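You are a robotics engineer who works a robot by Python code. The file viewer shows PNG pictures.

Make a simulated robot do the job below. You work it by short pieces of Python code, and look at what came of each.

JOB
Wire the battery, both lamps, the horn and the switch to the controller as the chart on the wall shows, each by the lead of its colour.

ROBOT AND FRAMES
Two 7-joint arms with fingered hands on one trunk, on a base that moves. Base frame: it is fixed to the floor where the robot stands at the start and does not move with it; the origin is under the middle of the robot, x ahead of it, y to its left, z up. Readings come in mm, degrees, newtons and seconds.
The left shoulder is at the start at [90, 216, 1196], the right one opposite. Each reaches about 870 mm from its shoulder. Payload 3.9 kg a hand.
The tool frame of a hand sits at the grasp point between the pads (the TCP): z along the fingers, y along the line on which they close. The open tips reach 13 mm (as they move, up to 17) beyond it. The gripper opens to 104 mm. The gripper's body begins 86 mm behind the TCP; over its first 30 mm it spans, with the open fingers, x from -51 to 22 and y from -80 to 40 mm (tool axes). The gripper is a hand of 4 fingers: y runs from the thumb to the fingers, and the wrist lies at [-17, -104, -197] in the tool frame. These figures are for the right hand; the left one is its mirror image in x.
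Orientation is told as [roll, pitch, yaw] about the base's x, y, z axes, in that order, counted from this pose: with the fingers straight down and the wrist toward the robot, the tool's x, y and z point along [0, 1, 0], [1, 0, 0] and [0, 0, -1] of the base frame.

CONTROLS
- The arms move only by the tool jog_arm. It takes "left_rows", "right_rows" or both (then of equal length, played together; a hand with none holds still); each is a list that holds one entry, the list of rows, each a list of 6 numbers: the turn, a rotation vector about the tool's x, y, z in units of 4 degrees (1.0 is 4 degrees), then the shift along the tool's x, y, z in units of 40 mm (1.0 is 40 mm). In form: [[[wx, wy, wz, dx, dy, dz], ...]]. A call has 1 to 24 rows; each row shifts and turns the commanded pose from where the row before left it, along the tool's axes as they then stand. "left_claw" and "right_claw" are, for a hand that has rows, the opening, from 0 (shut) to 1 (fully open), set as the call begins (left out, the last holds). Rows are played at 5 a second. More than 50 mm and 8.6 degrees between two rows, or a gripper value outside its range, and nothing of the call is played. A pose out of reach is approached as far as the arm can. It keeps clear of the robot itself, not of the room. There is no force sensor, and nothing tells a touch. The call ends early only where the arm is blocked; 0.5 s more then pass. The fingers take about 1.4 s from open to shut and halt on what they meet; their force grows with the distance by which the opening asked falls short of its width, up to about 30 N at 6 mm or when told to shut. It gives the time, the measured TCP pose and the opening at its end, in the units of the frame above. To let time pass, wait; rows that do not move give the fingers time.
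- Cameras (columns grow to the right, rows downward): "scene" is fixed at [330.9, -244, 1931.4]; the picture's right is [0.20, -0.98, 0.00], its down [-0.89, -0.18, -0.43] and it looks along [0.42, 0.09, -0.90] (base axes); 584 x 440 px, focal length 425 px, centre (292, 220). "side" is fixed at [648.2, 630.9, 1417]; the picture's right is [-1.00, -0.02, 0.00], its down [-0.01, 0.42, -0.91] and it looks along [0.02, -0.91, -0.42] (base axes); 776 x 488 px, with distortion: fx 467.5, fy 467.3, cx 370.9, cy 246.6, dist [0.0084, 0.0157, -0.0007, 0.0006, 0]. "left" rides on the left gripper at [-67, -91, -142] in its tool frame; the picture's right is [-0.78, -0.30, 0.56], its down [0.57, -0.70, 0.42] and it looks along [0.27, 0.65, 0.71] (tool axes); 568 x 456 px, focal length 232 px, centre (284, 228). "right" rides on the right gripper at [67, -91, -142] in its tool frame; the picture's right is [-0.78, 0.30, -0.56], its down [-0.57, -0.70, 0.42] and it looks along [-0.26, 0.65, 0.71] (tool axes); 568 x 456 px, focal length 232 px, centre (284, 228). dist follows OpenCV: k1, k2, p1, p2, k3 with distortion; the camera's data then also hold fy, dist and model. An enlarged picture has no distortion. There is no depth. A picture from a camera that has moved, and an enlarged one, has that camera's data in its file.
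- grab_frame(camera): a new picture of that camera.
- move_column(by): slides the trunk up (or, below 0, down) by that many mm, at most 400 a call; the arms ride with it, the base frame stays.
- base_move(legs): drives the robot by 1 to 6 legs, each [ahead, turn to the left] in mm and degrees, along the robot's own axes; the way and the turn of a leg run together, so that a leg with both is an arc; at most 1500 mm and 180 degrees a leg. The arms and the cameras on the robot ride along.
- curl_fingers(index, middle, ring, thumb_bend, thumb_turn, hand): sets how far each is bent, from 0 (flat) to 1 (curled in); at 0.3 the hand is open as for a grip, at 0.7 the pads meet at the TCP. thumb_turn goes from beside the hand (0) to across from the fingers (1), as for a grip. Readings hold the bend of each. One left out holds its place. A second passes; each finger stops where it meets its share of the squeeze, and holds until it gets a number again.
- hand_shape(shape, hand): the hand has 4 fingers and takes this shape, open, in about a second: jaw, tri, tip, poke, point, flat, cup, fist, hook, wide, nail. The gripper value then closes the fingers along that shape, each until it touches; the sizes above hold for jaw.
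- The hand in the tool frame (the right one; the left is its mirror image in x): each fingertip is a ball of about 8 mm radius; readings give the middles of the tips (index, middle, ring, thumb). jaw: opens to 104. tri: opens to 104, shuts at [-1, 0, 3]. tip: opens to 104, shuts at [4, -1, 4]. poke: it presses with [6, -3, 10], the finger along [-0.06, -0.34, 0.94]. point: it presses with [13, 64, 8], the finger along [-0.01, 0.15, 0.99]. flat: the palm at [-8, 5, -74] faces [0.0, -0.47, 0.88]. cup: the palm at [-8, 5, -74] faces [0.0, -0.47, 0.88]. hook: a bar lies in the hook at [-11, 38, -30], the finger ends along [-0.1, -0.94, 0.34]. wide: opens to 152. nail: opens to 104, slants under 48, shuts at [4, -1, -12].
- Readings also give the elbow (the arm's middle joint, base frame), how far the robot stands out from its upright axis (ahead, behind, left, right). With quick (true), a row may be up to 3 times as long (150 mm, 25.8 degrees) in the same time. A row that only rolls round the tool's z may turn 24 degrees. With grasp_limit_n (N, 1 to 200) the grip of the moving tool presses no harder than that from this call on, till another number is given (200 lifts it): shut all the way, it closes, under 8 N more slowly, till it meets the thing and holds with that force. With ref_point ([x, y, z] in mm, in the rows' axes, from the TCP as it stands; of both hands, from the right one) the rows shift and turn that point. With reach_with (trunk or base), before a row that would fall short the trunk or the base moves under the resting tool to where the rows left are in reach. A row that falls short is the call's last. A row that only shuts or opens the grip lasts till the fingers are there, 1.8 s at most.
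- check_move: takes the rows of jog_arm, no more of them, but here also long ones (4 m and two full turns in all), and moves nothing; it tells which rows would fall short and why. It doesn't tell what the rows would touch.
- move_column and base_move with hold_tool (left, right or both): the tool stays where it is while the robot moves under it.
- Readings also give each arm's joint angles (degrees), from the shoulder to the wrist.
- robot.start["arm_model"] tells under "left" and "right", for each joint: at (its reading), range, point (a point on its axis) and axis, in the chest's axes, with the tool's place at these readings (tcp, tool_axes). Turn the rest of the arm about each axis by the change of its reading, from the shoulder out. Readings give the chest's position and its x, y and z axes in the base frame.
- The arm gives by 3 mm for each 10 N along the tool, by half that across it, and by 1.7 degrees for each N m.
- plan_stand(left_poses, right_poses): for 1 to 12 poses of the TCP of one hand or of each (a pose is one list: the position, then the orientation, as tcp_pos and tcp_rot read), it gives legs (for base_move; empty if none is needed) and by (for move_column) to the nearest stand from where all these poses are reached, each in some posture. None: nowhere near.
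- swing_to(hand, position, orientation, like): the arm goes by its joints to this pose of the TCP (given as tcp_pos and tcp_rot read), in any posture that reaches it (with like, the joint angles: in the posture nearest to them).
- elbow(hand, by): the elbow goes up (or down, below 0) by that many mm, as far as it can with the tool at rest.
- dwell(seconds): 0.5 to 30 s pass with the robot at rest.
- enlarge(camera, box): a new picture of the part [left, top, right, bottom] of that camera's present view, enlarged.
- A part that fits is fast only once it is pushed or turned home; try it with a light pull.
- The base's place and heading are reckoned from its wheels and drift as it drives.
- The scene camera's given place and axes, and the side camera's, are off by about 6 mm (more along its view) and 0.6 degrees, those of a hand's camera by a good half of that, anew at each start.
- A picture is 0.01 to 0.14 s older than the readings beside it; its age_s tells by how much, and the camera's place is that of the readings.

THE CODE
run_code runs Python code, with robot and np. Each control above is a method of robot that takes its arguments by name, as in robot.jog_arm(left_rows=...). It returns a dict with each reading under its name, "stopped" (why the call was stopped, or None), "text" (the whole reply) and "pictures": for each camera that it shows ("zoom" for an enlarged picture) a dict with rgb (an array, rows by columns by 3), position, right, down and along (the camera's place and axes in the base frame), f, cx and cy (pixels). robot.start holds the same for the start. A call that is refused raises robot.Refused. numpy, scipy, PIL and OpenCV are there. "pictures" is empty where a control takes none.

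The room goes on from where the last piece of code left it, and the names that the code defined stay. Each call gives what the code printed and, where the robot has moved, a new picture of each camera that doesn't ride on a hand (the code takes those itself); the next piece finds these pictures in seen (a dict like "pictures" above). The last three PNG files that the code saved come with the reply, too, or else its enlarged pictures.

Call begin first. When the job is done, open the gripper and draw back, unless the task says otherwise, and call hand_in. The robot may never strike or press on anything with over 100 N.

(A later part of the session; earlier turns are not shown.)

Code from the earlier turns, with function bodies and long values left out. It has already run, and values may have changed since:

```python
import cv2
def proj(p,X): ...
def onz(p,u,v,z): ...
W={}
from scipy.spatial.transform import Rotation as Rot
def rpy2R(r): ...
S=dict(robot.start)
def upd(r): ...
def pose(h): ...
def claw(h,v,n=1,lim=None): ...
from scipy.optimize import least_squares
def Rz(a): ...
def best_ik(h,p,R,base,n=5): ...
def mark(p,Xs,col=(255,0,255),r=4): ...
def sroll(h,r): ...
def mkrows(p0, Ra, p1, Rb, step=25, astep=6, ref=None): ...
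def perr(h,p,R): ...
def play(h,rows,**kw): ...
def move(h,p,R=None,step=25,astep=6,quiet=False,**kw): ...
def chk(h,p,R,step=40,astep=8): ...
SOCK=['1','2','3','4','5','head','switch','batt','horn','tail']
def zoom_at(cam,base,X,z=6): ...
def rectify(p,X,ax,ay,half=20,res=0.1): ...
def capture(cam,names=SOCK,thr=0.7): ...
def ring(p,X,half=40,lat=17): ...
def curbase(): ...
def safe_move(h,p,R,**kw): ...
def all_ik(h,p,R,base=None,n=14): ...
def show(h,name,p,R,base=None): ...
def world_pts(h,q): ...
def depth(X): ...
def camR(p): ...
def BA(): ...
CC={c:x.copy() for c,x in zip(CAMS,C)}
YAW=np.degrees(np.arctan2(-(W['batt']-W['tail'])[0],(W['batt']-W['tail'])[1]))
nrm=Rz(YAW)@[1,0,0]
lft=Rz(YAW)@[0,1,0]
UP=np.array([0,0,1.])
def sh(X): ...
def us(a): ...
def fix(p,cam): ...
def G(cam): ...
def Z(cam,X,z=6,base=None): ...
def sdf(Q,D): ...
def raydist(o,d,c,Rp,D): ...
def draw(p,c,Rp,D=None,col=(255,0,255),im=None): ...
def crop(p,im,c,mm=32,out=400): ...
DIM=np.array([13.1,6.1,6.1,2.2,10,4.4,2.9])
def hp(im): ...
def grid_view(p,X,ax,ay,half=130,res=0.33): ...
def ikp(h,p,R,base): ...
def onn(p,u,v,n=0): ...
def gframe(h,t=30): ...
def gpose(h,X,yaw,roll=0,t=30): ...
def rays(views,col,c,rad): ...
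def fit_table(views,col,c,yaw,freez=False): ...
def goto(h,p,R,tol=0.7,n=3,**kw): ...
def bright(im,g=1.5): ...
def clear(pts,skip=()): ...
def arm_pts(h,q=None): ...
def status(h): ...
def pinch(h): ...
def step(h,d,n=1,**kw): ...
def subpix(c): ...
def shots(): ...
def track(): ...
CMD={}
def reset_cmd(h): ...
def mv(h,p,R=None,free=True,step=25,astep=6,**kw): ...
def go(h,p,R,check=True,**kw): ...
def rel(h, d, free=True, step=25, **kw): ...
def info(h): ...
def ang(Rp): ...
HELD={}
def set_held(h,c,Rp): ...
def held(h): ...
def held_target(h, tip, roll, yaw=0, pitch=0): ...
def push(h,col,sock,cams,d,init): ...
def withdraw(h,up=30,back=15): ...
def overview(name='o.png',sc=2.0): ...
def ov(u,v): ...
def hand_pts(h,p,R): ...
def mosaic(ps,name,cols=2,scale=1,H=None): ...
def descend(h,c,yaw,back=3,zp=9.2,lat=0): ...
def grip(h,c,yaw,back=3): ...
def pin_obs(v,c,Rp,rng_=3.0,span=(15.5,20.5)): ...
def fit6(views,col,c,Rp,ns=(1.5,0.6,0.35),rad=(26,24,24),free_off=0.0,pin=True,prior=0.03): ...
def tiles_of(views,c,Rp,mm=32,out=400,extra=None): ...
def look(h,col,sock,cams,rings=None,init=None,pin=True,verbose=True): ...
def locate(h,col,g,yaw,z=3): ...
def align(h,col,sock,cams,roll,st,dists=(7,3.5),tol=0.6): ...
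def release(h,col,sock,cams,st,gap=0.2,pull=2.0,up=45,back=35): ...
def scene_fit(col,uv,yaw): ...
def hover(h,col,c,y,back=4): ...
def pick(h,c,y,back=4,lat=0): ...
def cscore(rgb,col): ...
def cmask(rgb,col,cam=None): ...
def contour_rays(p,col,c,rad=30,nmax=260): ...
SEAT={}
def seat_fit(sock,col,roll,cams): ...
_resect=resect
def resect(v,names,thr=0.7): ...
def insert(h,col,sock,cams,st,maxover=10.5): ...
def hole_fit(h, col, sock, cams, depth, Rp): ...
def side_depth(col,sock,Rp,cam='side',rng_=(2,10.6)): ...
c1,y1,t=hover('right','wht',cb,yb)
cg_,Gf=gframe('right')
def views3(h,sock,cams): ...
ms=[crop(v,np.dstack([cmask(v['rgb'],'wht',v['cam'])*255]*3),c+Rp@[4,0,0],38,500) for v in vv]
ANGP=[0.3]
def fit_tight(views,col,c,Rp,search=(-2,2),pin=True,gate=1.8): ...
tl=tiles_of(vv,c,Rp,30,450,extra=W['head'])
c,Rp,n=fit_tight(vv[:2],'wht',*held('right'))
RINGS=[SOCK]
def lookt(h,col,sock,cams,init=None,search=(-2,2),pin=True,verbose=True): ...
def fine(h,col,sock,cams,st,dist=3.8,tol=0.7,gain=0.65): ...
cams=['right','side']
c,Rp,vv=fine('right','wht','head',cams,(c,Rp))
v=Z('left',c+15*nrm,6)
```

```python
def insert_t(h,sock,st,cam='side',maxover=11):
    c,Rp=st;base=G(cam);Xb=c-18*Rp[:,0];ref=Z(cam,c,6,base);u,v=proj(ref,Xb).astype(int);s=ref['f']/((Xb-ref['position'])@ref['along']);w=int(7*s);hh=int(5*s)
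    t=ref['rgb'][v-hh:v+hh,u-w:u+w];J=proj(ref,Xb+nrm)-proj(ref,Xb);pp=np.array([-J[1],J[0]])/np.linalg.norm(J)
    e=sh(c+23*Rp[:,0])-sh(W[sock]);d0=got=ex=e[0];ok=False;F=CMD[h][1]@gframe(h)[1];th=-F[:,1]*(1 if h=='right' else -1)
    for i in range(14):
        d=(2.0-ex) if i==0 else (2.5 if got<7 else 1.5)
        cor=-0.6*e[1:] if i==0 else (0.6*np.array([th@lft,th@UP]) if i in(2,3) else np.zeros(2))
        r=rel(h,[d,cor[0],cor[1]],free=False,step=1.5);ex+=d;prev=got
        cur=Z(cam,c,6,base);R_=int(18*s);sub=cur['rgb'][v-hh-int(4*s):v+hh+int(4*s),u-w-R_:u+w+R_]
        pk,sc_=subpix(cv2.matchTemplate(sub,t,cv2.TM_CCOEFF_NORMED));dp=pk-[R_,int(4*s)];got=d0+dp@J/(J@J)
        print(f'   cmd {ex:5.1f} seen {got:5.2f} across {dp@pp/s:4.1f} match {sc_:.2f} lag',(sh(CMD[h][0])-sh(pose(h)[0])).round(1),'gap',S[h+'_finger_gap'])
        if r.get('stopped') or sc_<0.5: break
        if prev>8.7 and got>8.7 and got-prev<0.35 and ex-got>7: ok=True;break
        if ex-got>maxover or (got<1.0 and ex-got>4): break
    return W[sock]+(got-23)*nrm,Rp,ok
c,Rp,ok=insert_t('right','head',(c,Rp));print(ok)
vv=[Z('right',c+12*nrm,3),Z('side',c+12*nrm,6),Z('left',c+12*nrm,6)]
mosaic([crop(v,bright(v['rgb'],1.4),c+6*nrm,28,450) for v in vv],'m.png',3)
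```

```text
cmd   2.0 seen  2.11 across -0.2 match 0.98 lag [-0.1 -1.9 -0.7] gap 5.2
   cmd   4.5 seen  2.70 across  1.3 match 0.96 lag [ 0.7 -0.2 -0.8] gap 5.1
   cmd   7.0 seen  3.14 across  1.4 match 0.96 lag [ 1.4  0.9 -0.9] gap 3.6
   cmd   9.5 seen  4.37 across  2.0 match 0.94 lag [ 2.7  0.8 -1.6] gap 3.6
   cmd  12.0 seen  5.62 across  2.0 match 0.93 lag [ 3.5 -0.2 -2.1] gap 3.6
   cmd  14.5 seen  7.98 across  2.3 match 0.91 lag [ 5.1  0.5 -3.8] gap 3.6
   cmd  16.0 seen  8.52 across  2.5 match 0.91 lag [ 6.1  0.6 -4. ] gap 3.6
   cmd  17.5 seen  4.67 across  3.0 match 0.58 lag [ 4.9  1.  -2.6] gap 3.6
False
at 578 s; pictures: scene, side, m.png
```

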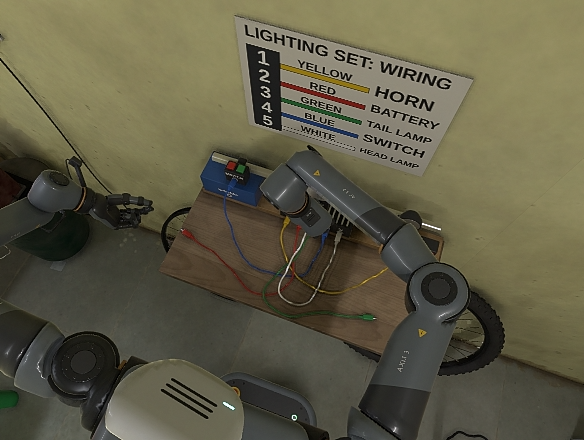

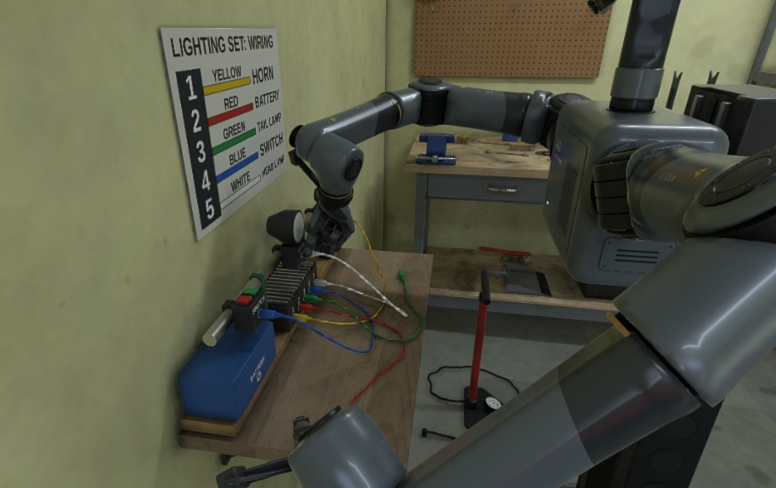

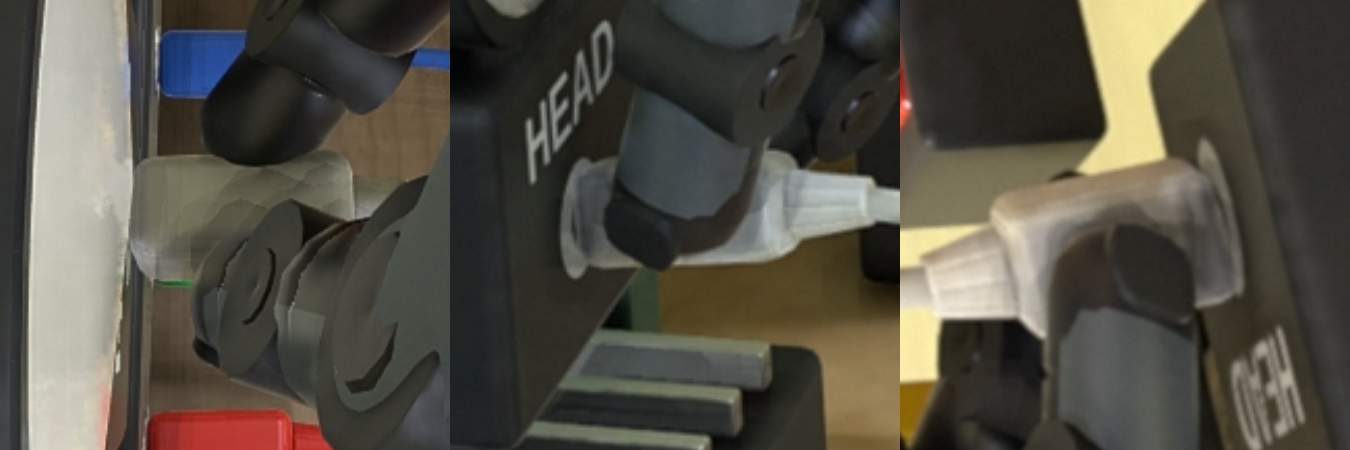

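```python
tl=[]
for d in [(0,0,-2.5),(1.2,0,-0.8)]:
    rel('right',d,free=False,step=1.3);print((sh(CMD['right'][0])-sh(pose('right')[0])).round(1),S['right_finger_gap'])
    c=W['head']-13.55*nrm;Rp=held('right')[1]
    vv=[Z('right',c+6*nrm,3),Z('side',c+6*nrm,6),Z('left',c+6*nrm,6)]
    tl+=[crop(vv[0],bright(vv[0]['rgb'],1.4),c+4*nrm,28,420)]+tiles_of(vv[1:],c,Rp,28,420)
mosaic(tl,'m.png',3)
```

```text
[ 5.7  1.  -3.2] 3.8
[ 6.5 -0.7 -3.6] 3.8
at 580 s; pictures: scene, side, m.png
```

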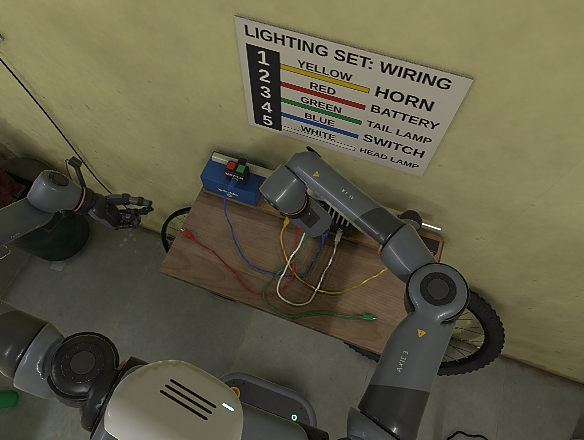

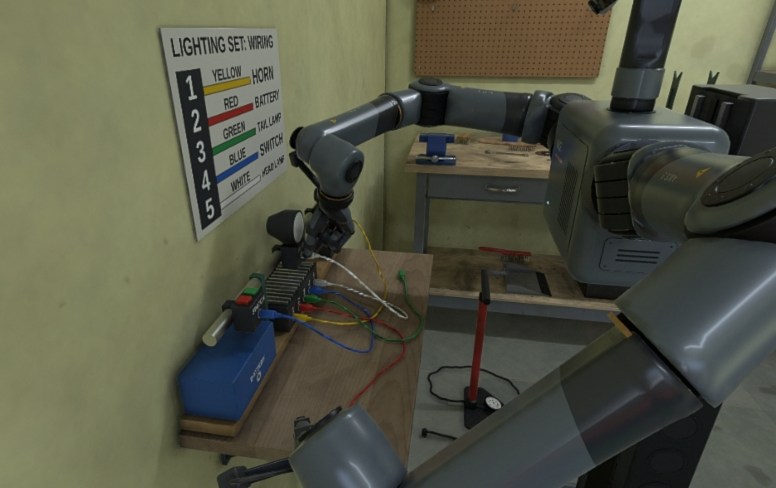

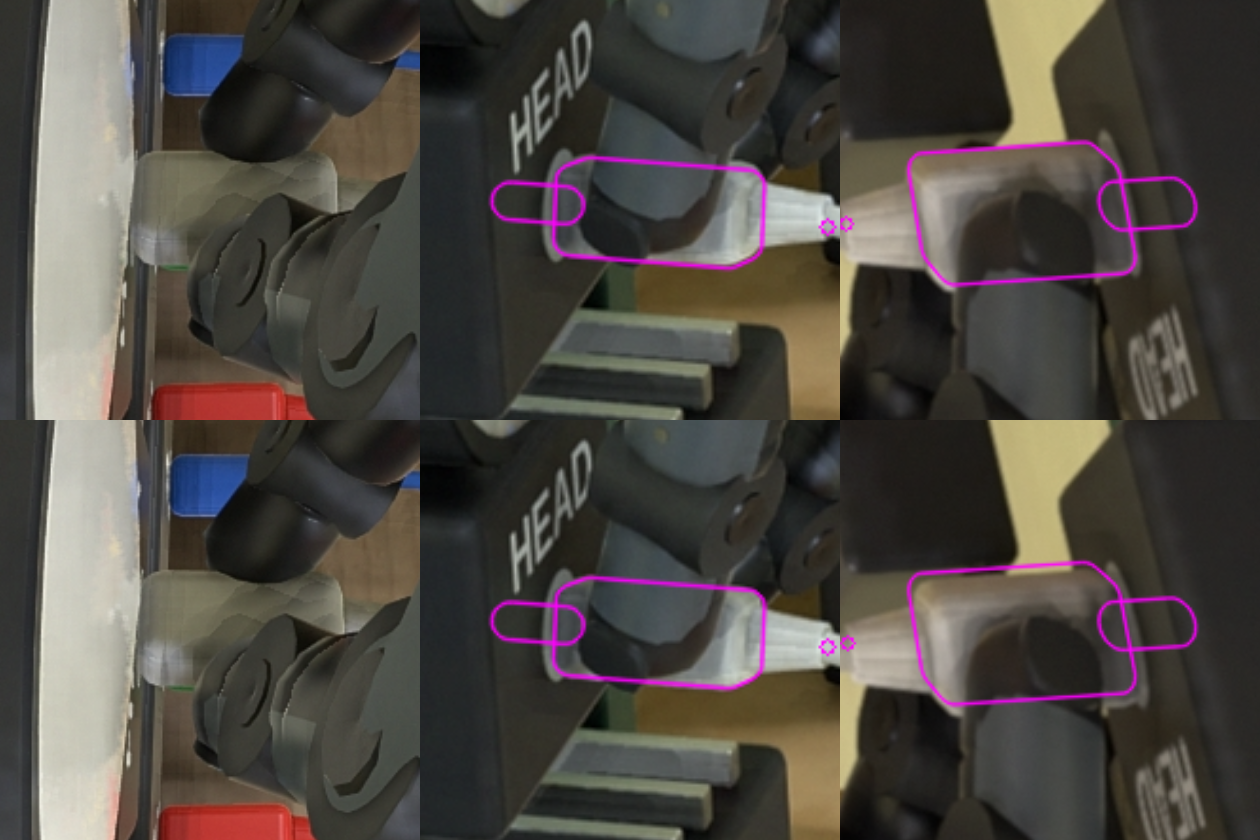

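```python
rel('right',[-10,0,2.5],free=False,step=2);print((sh(CMD['right'][0])-sh(pose('right')[0])).round(1))
c=W['head']-13.55*nrm;tl=tiles_of([Z('side',c+6*nrm,6)],c,Rp,28,420)
rel('right',[2,0,0],free=False);claw('right',0.2,3);withdraw('right',40,40);info('right')
vv=[Z('side',c+6*nrm,6),Z('left',c+6*nrm,6),Z('right',c+6*nrm,4)]
for v in vv[1:]: print(resect(v,['head'],0.5))
tl+=tiles_of(vv,c,Rp,28,420);mosaic(tl,'m.png',4)
ANGP[0]=0.3;RINGS[0]=SOCK
go('right',*gpose('right',us([-190,-200,1120]),YAW+15,20))
go('right',*gpose('right',us([-170,-480,1110]),YAW+20,20));overview()
```

```text
[-1.1 -0.9  0.1]
right pinch [ -63.08  -15.18 1046.27] cmd-meas [ 0.1  0.4 -0.5] q [ 94  41 -80  92 -97  99  12] arm (158.4, 'fore', 'lamp') gap 19.9 [7.9, 17.0, 5.4] [-1.0, -18.8, 3.4]
None
None
at 593 s; pictures: scene, side, m.png, o.png
```

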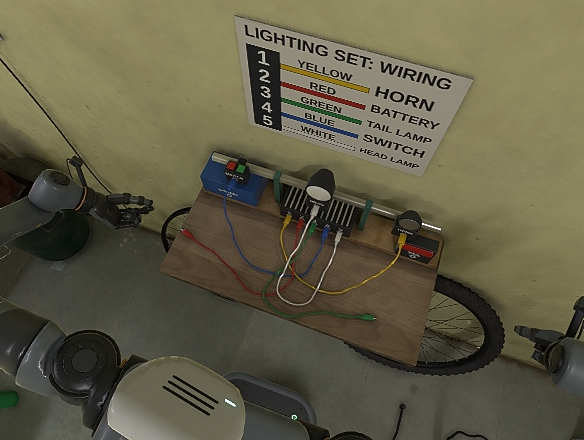

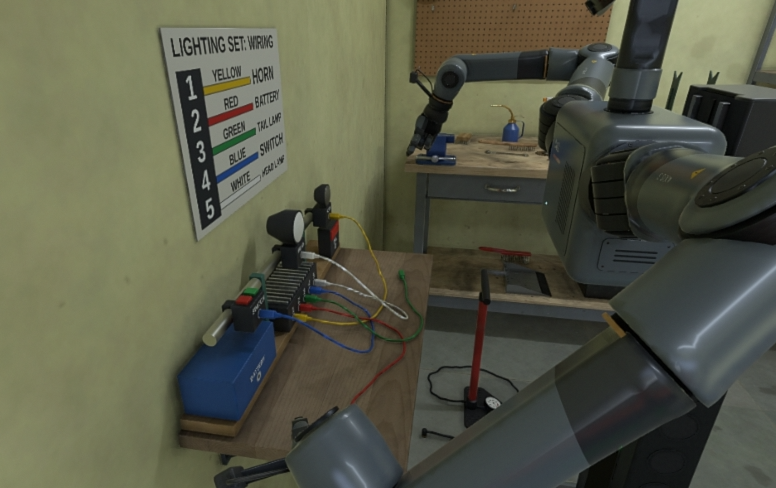

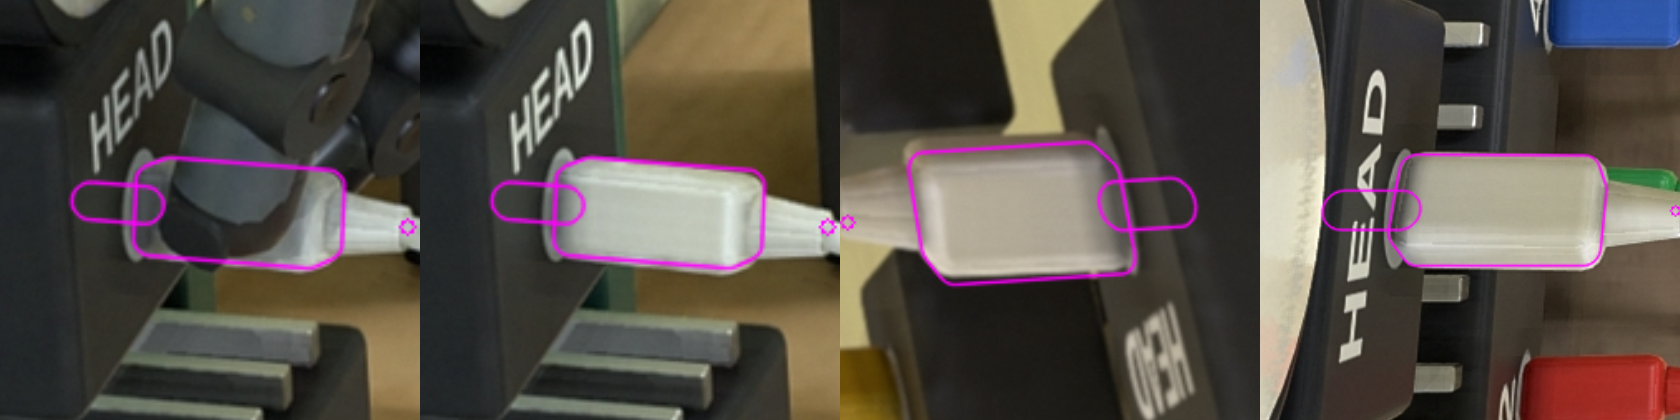

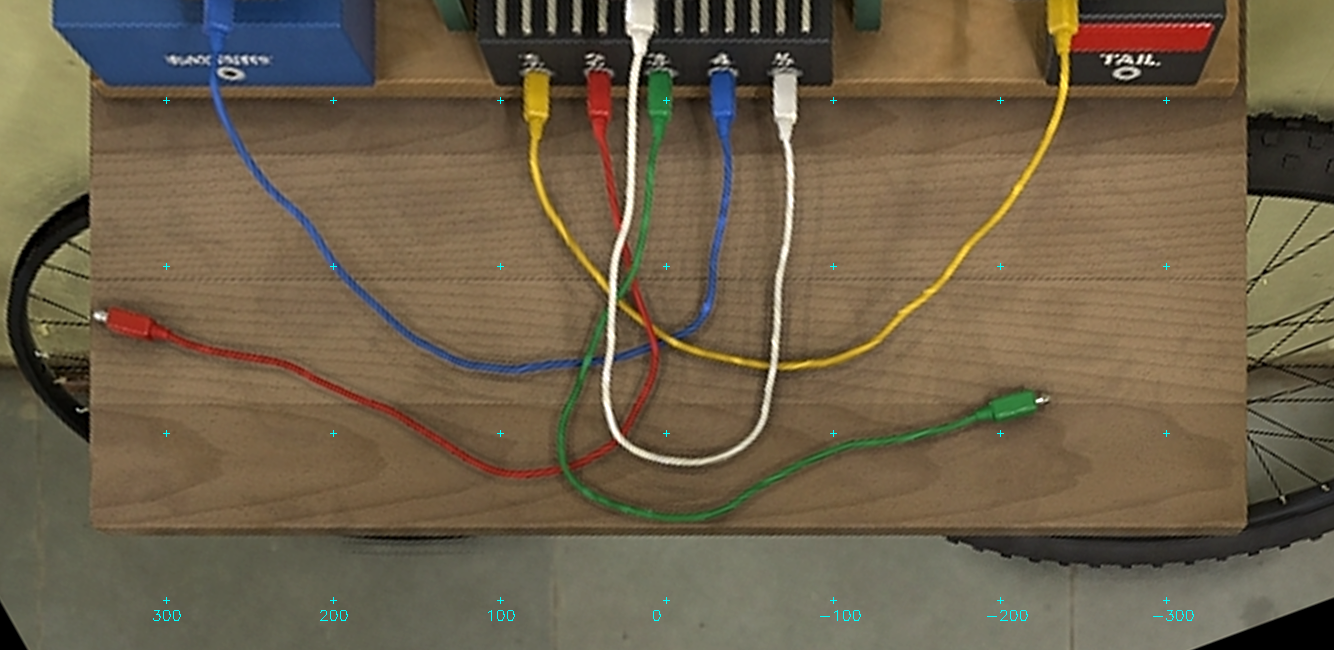

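```python
scn=G('scene');sdn=G('side')
print('base',sh(np.array(curbase())[[0,1,3]]),curbase()[2]-YAW)
print('tyre',sh(onz(scn,420,376,0)),sh(onz(scn,350,345,0)),'left wheel',sh(onz(scn,225,300,0)),'pump',sh(onz(sdn,485,408,0)),'hose',sh(onz(sdn,425,432,0)),sh(onz(sdn,480,445,0)),sh(onz(scn,402,405,0)),'bin',sh(onz(scn,60,262,0)),sh(onz(scn,88,235,0)),'stool',sh(onz(scn,15,398,0)))
def stand(n,l,yaw,z): p=us([n,l,0]);return (p[0],p[1],YAW+yaw,z)
def marg(h,poses,b):
    o=[ikp(h,*p,b) for p in poses];return [-1 if x is None else int(x[1]) for x in o]
PR=[gpose('right',us([-134,321,870]),YAW+75),gpose('right',W['batt']-8*nrm,YAW,-10),gpose('right',W['batt']-8*nrm,YAW,0)]
for n in(-600,-540):
  for l in(0,120,240):
    print('R',n,l,[(y,marg('right',PR,stand(n,l,y,1220))) for y in(15,30,45)])
PLs=[gpose('left',us([-182,-208,870]),YAW-75),gpose('left',W['tail']-8*nrm,YAW,-10),gpose('left',W['tail']-8*nrm,YAW,0)]
for n in(-600,-540):
  for l in(0,-80,-160):
    print('L',n,l,[(y,marg('left',PLs,stand(n,l,y,1220))) for y in(-15,-30,-45)])
```

```text
base [-602.4     2.25 1223.  ] 0.8294241005792555
tyre [-110.75 -570.4     0.  ] [ -91.03 -249.51    0.  ] left wheel [-97.88 353.08   0.  ] pump [-496.41 -716.04    0.  ] hose [-261.02 -545.07    0.  ] [-469.49 -518.33    0.  ] [-249.64 -525.17    0.  ] bin [-203.41 1172.53    0.  ] [ -34.01 1123.03    0.  ] stool [-786.31 1007.31   -0.  ]
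R -600 0 [(15, [25, -1, -1]), (30, [39, -1, 14]), (45, [37, 9, 17])]
R -600 120 [(15, [36, 11, 19]), (30, [33, 14, 21]), (45, [20, 15, 20])]
R -600 240 [(15, [23, 18, 24]), (30, [12, 17, 22]), (45, [1, 15, 20])]
R -540 0 [(15, [21, -1, -1]), (30, [38, 5, 14]), (45, [35, 10, 17])]
R -540 120 [(15, [37, 12, 20]), (30, [29, 15, 21]), (45, [18, 15, 20])]
R -540 240 [(15, [19, 19, 24]), (30, [9, 17, 22]), (45, [0, 14, 19])]
L -600 0 [(-15, [37, -1, -1]), (-30, [31, 22, 1]), (-45, [20, 24, 16])]
L -600 -80 [(-15, [27, 24, 13]), (-30, [17, 25, 18]), (-45, [6, 25, 19])]
L -600 -160 [(-15, [14, 28, 20]), (-30, [4, 27, 21]), (-45, [-1, 26, 20])]
L -540 0 [(-15, [31, 4, -1]), (-30, [29, 22, 13]), (-45, [19, 24, 16])]
L -540 -80 [(-15, [24, 24, 15]), (-30, [15, 26, 19]), (-45, [7, 25, 19])]
L -540 -160 [(-15, [11, 28, 21]), (-30, [4, 27, 21]), (-45, [-1, 25, 20])]
at 593 s; pictures: none, as the robot has not moved
```

```python
for s_,col,roll in[('1','yel',20),('2','red',9),('3','grn',0),('4','blue',-8),('horn','yel',-38),('switch','blue',35)]:
    c,Rp,vv=seat_fit(s_,col,roll,['side','scene']);SEAT[s_]=(col,c,Rp)
ODO=[np.eye(3),np.zeros(3)]
def pose(h): return ODO[0]@np.array(S[h+'_tcp_pos'],float)+ODO[1], ODO[0]@rpy2R(S[h+'_tcp_rot'])
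def curbase():
    p=ODO[0]@np.array(S['chest position'])+ODO[1];a=ODO[0]@np.array(S['chest axes'][0]);return (p[0],p[1],np.degrees(np.arctan2(a[1],a[0])),p[2])
def fix(p,cam):
    c=CC[cam];R=camR(p);q=dict(p);q['position']=p['position']+R@c[:3];R=R@Rot.from_rotvec(np.radians(c[3:])).as_matrix()
    if cam in('left','right'): q['position']=ODO[0]@q['position']+ODO[1];R=ODO[0]@R
    q['right'],q['down'],q['along']=R.T;q['cam']=cam;return q
go('left',*gpose('left',us([-160,440,1060]),YAW-15,-35))
go('left',*gpose('left',us([-215,330,1170]),YAW-15,-20));info('left')
go('right',*gpose('right',us([-215,-340,1170]),YAW+15,20));info('right')
def sweep(da,fwd=0):
    b=curbase();o=np.array([b[0],b[1],0]);w=(1e9,)
    for a in np.linspace(0,da,12):
        for h in('left','right'):
            pts=hand_pts(h,*pose(h))+arm_pts(h)+[('tip',pinch(h),25)];w=min(w,clear([(n,o+Rz(a)@(X_-o)+(fwd if a==da else 0)*(Rz(b[2]+da)@[1,0,0]),r) for n,X_,r in pts]))
    return w
print(sweep(-38),sweep(42,110))
assert sweep(-38)[0]>40
r=upd(robot.base_move(legs=[[0,-38]]));print(S['robot x, y, heading'],S['stands out'])
for h in('left','right'): reset_cmd(h)
```

```text
1 yel [ 9.23 -0.6   0.65] [-1.4  1.4] [186, 168]
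2 red [9.5  0.26 0.3 ] [1.2 0.6] [250, 173]
3 grn [9.36 0.18 0.6 ] [-1.4 -0.1] [244, 176]
4 blue [9.53 0.35 0.59] [0.8 1.2] [127, 178]
horn yel [9.31 0.37 0.14] [1.4 0.3] [206, 201]
switch blue [9.5  0.87 0.91] [2.1 0.4] [134, 61]
left pinch [-214.26  326.95 1169.01] cmd-meas [-0.4  1.6  0.5] q [ 96 130 -75 135 -82  88 -51] arm (359.5, 'fore', 'wall') gap 19.3 [-8.3, 15.9, 4.1] [-0.7, -17.1, 2.2]
right pinch [-213.43 -340.56 1169.41] cmd-meas [-0.7  0.2  0.3] q [ 89 136 -70 134 -80  84 -56] arm (357.9, 'fore', 'wall') gap 19.9 [7.9, 17.0, 5.4] [-1.0, -18.8, 3.4]
(91.4, 'tip', 'lamp') (55.9, 'tip', 'lamp')
[216.0, -121.2, -43.5] [407.0, 243.0, 560.0, 542.0]
at 601 s; pictures: scene, side, 1964_zoom.png, 1966_zoom.png, 1968_zoom.png
```

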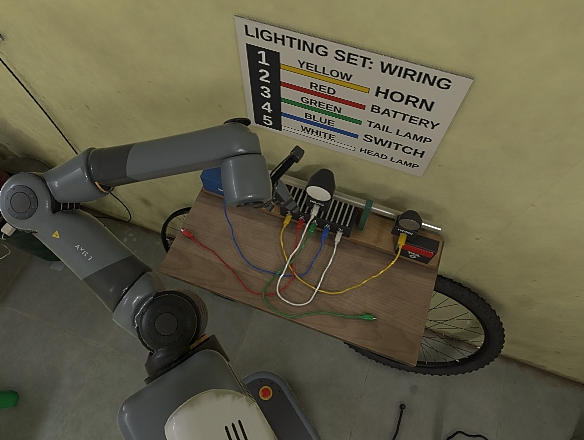

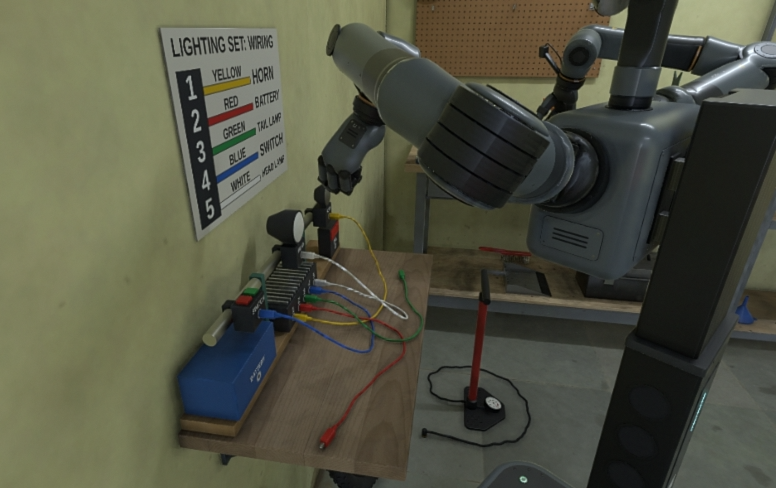

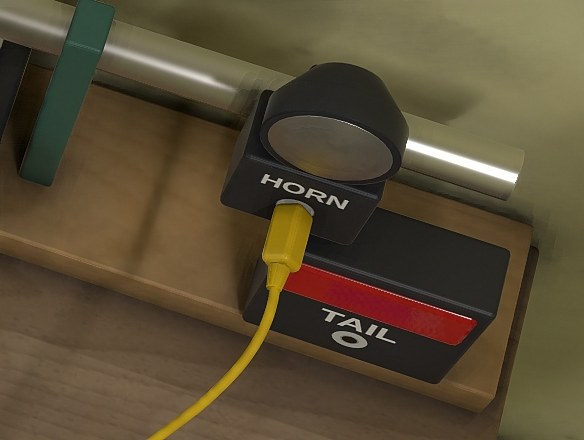

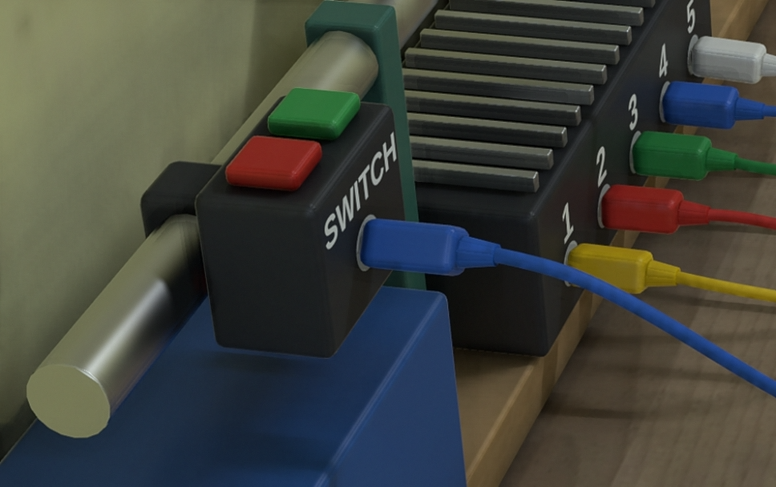

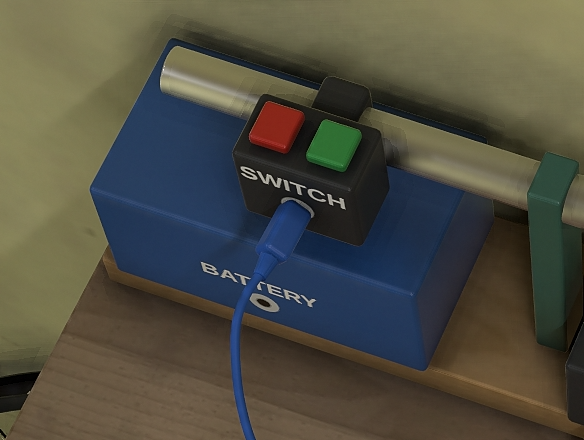

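```python
cgr,ygr,tl=scene_fit('grn',(1014,404),-75);SEAT['tblG']=('grn',cgr,Rz(ygr))
def reloc_obs(h,names):
    L=[];base=G(h)
    for s_ in names:
        col,c,Rp=SEAT[s_];v=Z(h,c,5,base)
        if v is None: continue
        v['keepgrey']=True;r=contour_rays(v,col,c,30,150)
        if r: L.append((r[0],r[1],c,Rp,v,s_))
    return L
def reloc(L):
    o0=np.r_[W['3'][:2],0];x=np.zeros(3)
    def Tf(x): R=Rz(x[2]);return R,o0-R@o0+[x[0],x[1],0]
    for fs in(5,2,0.8):
        def f(x):
            R,t=Tf(x);e=np.concatenate([raydist(o@R.T+t,d@R.T,c,Rp,DIM)[0] for o,d,c,Rp,_,_ in L]);return np.sign(e)*fs*np.sqrt(np.log1p((e/fs)**2))
        x=least_squares(f,x,x_scale=[1,1,0.2]).x
    R,t=Tf(x);print('odometry correction',x,[(s_,round(float(np.median(np.abs(raydist(o@R.T+t,d@R.T,c,Rp,DIM)[0]))),1)) for o,d,c,Rp,_,s_ in L])
    ODO[0],ODO[1]=R@ODO[0],R@ODO[1]+t
    for h in('left','right'): reset_cmd(h)
L=[]
for p_,yaw in[([-150,60,1120],-50),([-190,-60,1070],-65),([-190,-180,1020],-75)]:
    go('left',*gpose('left',us(p_),YAW+yaw));L+=reloc_obs('left',['1','2','3','4','horn','tblG'])
info('left');reloc(L)
v=Z('left',W['tail'],5);print('tail ring residual',_resect(v,['tail']))
c1,y1,t=hover('left','grn',cgr,ygr);tl+=t;status('left')
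mosaic(tl,'m.png',4)
```

```text
scene [-183.53 -207.99  866.6 ] -76.1 0.2
Traceback (most recent call last):
  File "code94", line 23, in <module>
    go('left',*gpose('left',us(p_),YAW+yaw));L+=reloc_obs('left',['1','2','3','4','horn','tblG'])
    ~~^^^^^^^^^^^^^^^^^^^^^^^^^^^^^^^^^^^^^^
  File "code32", line 20, in go
    if not t.startswith('every row is in reach'): raise RuntimeError('reach: '+t.split('\n')[0])
                                                  ^^^^^^^^^^^^^^^^^^^^^^^^^^^^^^^^^^^^^^^^^^^^^^
RuntimeError: reach: left hand would fall short: row 2, 3 (row 2: joint 4 at its end (1 is at the shoulder); short by 19.0 mm and 5.0 degrees; the last pose is in reach with the trunk moved by -100.0 mm; with reach_with the robot looks for a place from which the rows are in reach)
at 601 s; pictures: scene, side, 1978_zoom.png
```

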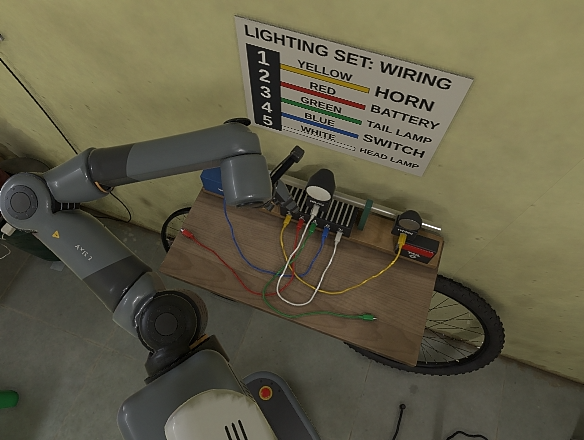

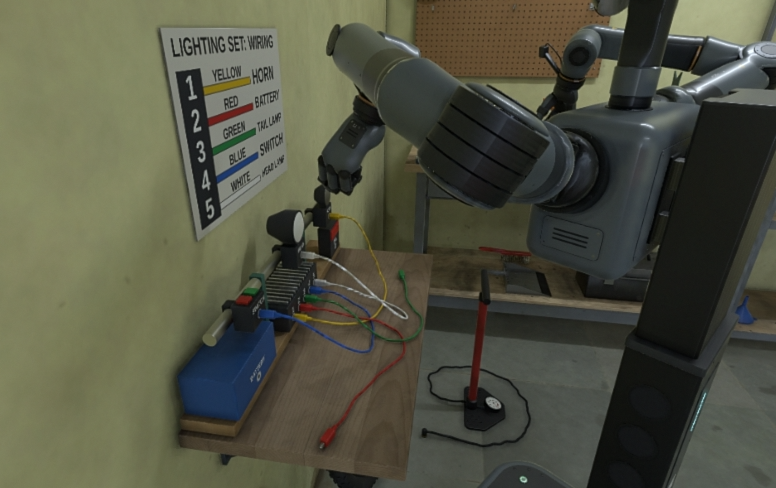

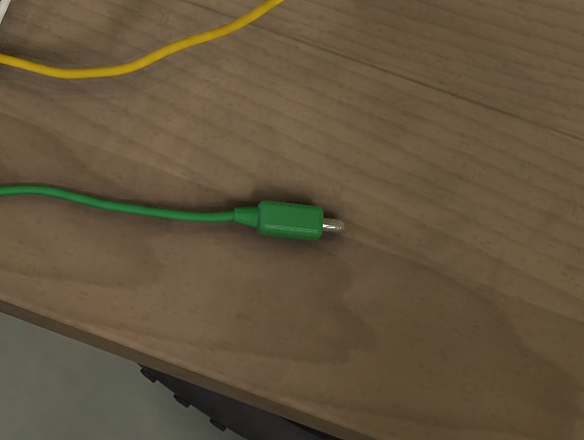

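```python
L=reloc_obs('left',['1','2','3','4','horn','tblG'])
for p_,yaw in[([-110,-70,1130],-50),([-150,-170,1060],-55),([-180,-220,1000],-70)]:
    go('left',*gpose('left',us(p_),YAW+yaw));L+=reloc_obs('left',['1','2','3','4','horn','tblG'])
info('left');reloc(L)
v=Z('left',W['tail'],5);print('tail ring residual',None if v is None else _resect(v,['tail']))
c1,y1,t=hover('left','grn',cgr,ygr);tl+=t;status('left')
mosaic(tl,'m.png',4)
```

```text
left pinch [-178.58 -217.16 1000.54] cmd-meas [-0.8 -1.7 -0.3] q [  96   51  -91  123 -119   95   -6] arm (158.1, 'fore', 'wall') gap 19.3 [-8.3, 15.9, 4.1] [-0.7, -17.1, 2.2]
odometry correction [ -0.87 -10.04  -1.14] [('1', 0.4), ('2', 0.3), ('3', 0.6), ('4', 0.3), ('horn', 0.5), ('tblG', 1.3), ('1', 0.9), ('2', 1.3), ('3', 1.2), ('4', 1.0), ('horn', 0.6), ('tblG', 0.5), ('4', 0.4), ('horn', 1.1), ('tblG', 1.0), ('1', 0.5), ('2', 0.7), ('horn', 0.5), ('tblG', 0.5)]
tail ring residual [-0.05 -0.59  0.06]
clearance at grasp (144.1, 'pip', 'board')
left pinch [-183.55 -204.44  901.19] cmd-meas [-0.6  0.2  0.4] q [  87   48 -100  122 -134   88   -3] arm (137.0, 'fore', 'lamp') gap 19.3 [-8.3, 15.9, 4.1] [-0.7, -17.1, 2.2]
own [-183.35 -206.19  866.6 ] -76.0 0.17
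left elbow [-115.   82. 1260.] arm clear (137.0, 'fore', 'lamp') hand clear (42.5, 'ringk', 'table')
at 609 s; pictures: scene, side, m.png
```

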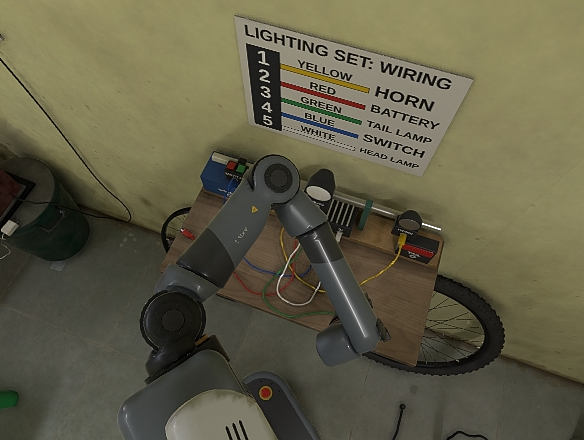

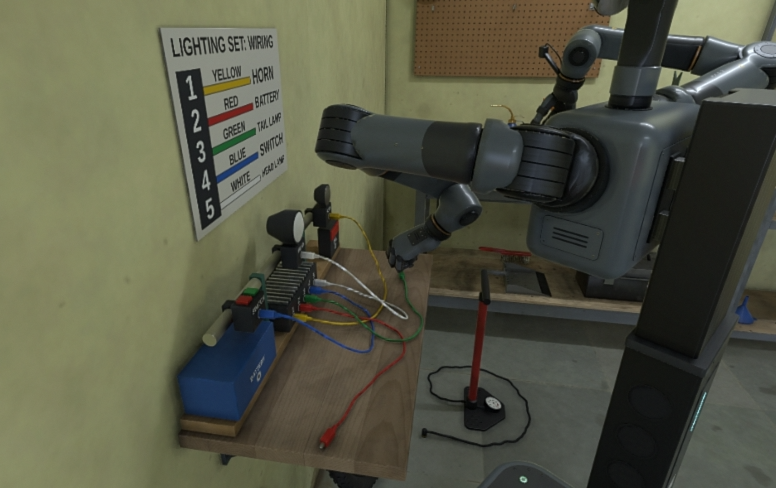

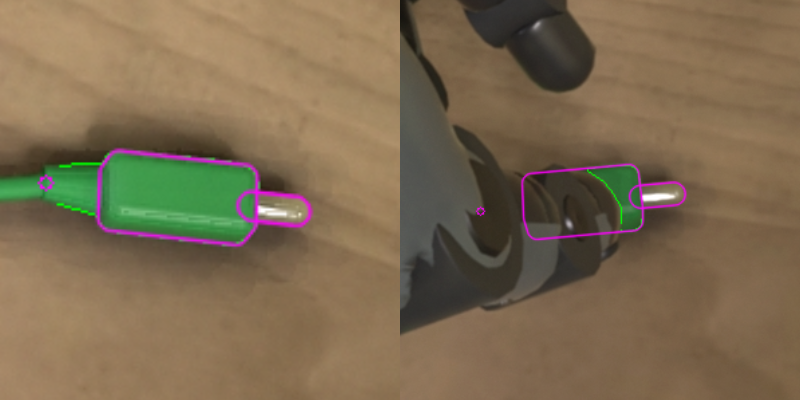

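```python
tl=pick('left',cgr*0.5+c1*0.5,ygr)
assert 4<S['left_finger_gap']<13
go('left',*held_target('left',us([-175,-285,915]),0,yaw=-55),step=12,astep=4);status('left')
go('left',*held_target('left',us([-105,-300,915]),5,yaw=-22),step=12,astep=4);status('left')
go('left',*held_target('left',us([-45,-280,905]),8,yaw=-4),step=10,astep=4)
go('left',*held_target('left',W['tail']-20*nrm,8),step=8,astep=3);info('left');status('left')
for p_,roll in [([-150,-520,960],70),([-180,-520,980],65),([-220,-520,1000],60)]:
    print(p_,chk('right',*gpose('right',us(p_),YAW,roll)).split('\n')[0][:150])
RINGS[0]=['tail']
c,Rp,vv=look('left','grn','tail',['left','side'],rings=['tail'])
mosaic(tl+tiles_of(vv,c,Rp,36,450,extra=W['tail']),'m.png',3)
```

```text
left pinch [-185.25 -204.14  870.82] cmd-meas [ 0.9  0.9 -1. ] q [  84   45 -102  119 -138   88    0] arm (119.7, 'fore', 'lamp') gap 19.4 [-8.3, 15.9, 4.1] [-0.7, -17.1, 2.2]
left pinch [-184.65 -204.98  871.64] cmd-meas [ 0.3  1.8 -1.8] q [  84   45 -102  120 -138   87    0] arm (121.1, 'fore', 'lamp') gap 5.1 [-6.6, 7.7, 4.1] [1.6, -12.1, 3.0]
left pinch [-182.23 -204.17  895.62] cmd-meas [-1.7  0.8 -0.6] q [  88   47 -102  122 -134   87   -1] arm (136.3, 'fore', 'lamp') gap 5.1 [-7.5, 9.0, 3.7] [0.8, -13.0, 3.2]
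left elbow [-142.   -1. 1235.] arm clear (132.9, 'fore', 'lamp') hand clear (58.0, 'ringk', 'table')
left elbow [-161.  -30. 1215.] arm clear (132.8, 'fore', 'lamp') hand clear (57.2, 'ringk', 'table')
left pinch [ -46.37 -270.18  904.44] cmd-meas [0.6 0.4 0.5] q [  81   23  -85   53 -107  103   19] arm (97.6, 'fore', 'horn') gap 4.0 [-7.7, 8.6, 3.6] [-0.1, -12.8, 2.6]
left elbow [-158.  -24. 1201.] arm clear (97.6, 'fore', 'horn') hand clear (44.2, 'ringk', 'table')
[-150, -520, 960] every row is in reach
[-180, -520, 980] every row is in reach
[-220, -520, 1000] every row is in reach
  tip-socket [-20.11  -4.35  -1.74] yaw,pitch [-3.4 -0.7] fit 0.16 unresected []
at 624 s; pictures: scene, side, m.png
```

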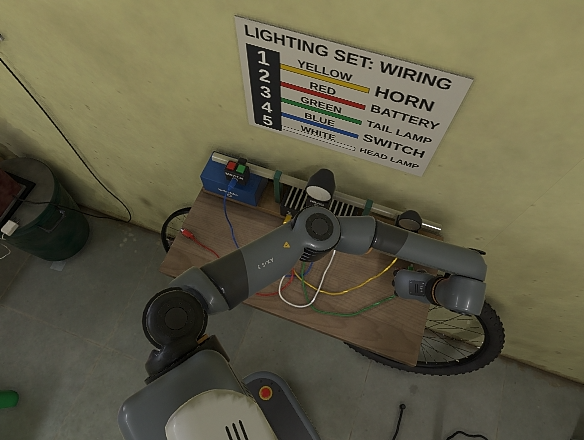

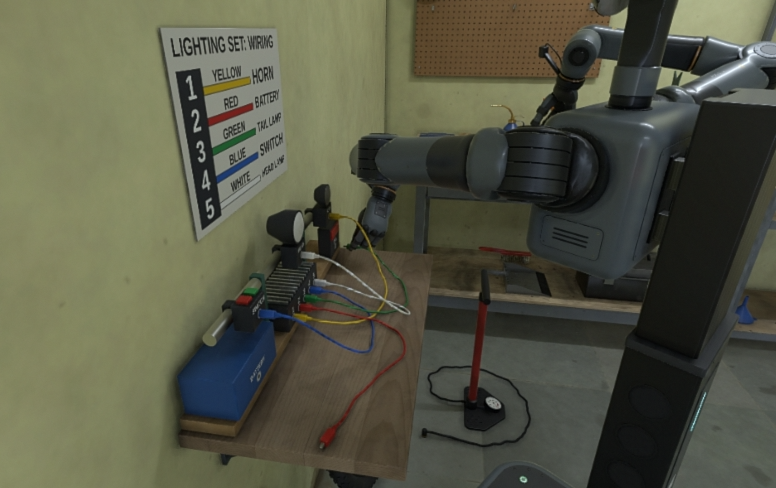

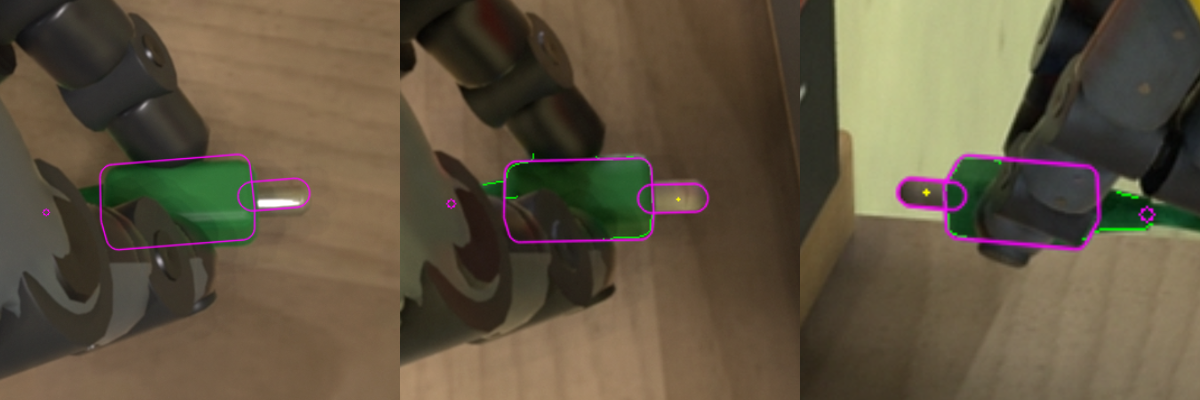

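```python
go('right',*gpose('right',us([-250,-560,1060]),YAW-5,55))
go('right',*gpose('right',us([-140,-530,965]),YAW,72));info('right');status('right')
cams=['left','side','right']
c,Rp,vv=lookt('left','grn','tail',cams,init=(c,Rp));set_held('left',c,Rp)
go('left',*held_target('left',W['tail']-11*nrm,8),step=4,astep=2)
c,Rp,vv=lookt('left','grn','tail',cams)
assert np.linalg.norm(c-held('left')[0])<3.5 and np.abs(ang(Rp)).max()<4
c,Rp,vv=fine('left','grn','tail',cams,(c,Rp))
mosaic(tiles_of(vv,c,Rp,32,450,extra=W['tail']),'m.png',3)
```

```text
right pinch [-140.2  -529.45  966.  ] cmd-meas [ 0.1 -0.2 -0.4] q [ 70  41 -80  28 -46  84 -99] arm (275.6, 'fore', 'wall') gap 19.9 [7.9, 17.0, 5.4] [-1.0, -18.8, 3.4]
right elbow [-506. -472. 1180.] arm clear (275.6, 'fore', 'wall') hand clear (210.1, 'ringk', 'table')
  tip-socket [-20.66  -4.04  -1.25] yaw,pitch [-2.4 -0.3] n [204, 103, 167] unresected []
  tip-socket [-9.49  0.77 -0.51] yaw,pitch [0.1 0.8] n [210, 101, 171] unresected []
  tip-socket [-3.39  0.01  0.65] yaw,pitch [-1.4  0.5] n [206, 104, 172] unresected []
clearance when home (13.4, 'thumb', 'tail')
every row is in reach
at 631 s; pictures: scene, side, m.png
```

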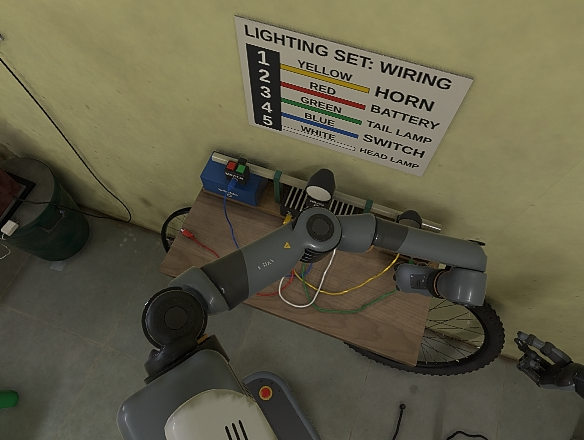

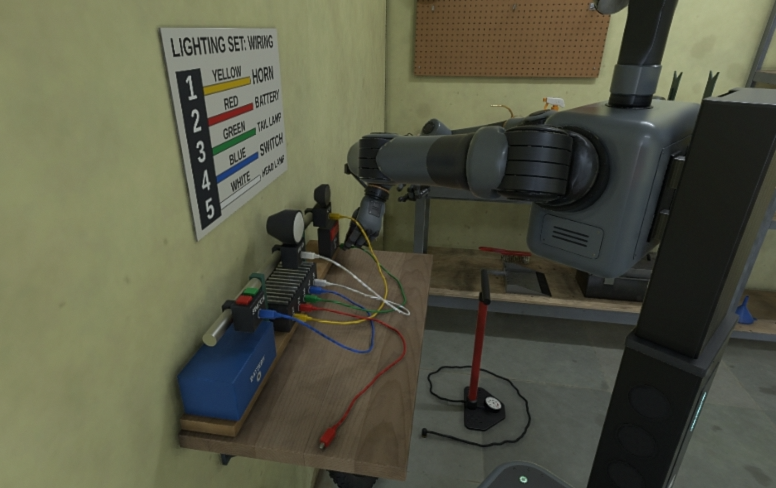

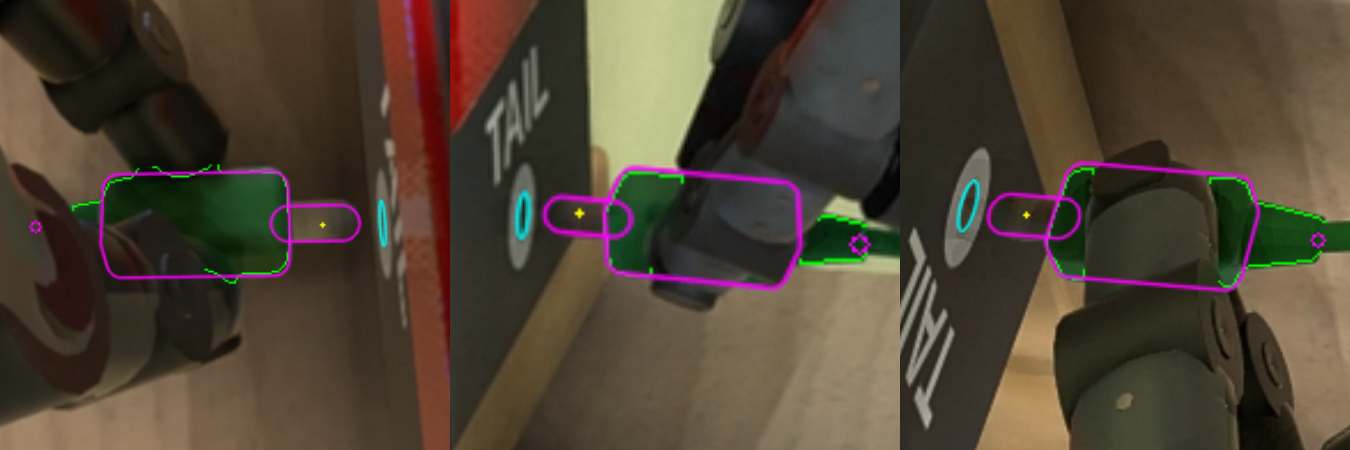

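```python
c,Rp,vv,ok=insert('left','grn','tail',cams,(c,Rp));print(ok)
tl=tiles_of(vv,c,Rp,32,380,extra=W['tail'])
if ok:
    c,Rp,vv=release('left','grn','tail',cams,(c,Rp),gap=0.19,up=25,back=45);tl+=tiles_of(vv,c,Rp,32,380,extra=W['tail'])
mosaic(tl,'m.png',3)
```

```text
cmd   2.0 seen  1.38 [ 0.6 -0.1] [0.5 0.1] lag [0.2 0.3 0.6] gap 4.0
   cmd   4.5 seen  2.66 [0.9 0.1] [ 0.1 -0.9] lag [ 0.7 -0.7 -0.5] gap 4.0
   cmd   7.0 seen  3.26 [ 1.  -0.1] [-5.1 -0.3] lag [ 0.5 -2.  -0.5] gap 3.4
   cmd   9.5 seen  4.70 [0.3 0.3] [-4.7  0.2] lag [ 1.1 -2.4 -0.5] gap 3.5
   cmd  12.0 seen  5.33 [0.4 0.2] [-3.3 -0.1] lag [ 4.5 -1.5  0.6] gap 3.3
   cmd  14.5 seen  6.26 [0.7 0.1] [ 0.6 -0.9] lag [ 5.8 -1.8 -1.6] gap 3.6
   cmd  17.0 seen 10.21 [0.6 0.2] [0.8 0.2] lag [ 4.7 -1.1  0.1] gap 3.6
   cmd  18.5 seen 10.08 [0.5 0.3] [0.7 0.2] lag [ 6.  -1.2 -0. ] gap 3.6
True
  tip-socket [10.15  1.53  0.91] yaw,pitch [0.5 0.5] n [204, 85, 144] unresected ['left', 'right']
   pulled, lag [-1.4 -1.7  1. ]
left pinch [ -65.6  -266.11  930.71] cmd-meas [-0.3  0.2  0. ] q [  82   25  -84   59 -104  106   24] arm (115.2, 'fore', 'horn') gap 20.8 [-7.7, 16.8, 4.4] [0.0, -18.8, 3.3]
  tip-socket [9.83 0.86 0.44] yaw,pitch [0.1 0.3] n [259, 179, 221] unresected ['left', 'right']
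at 643 s; pictures: scene, side, m.png
```

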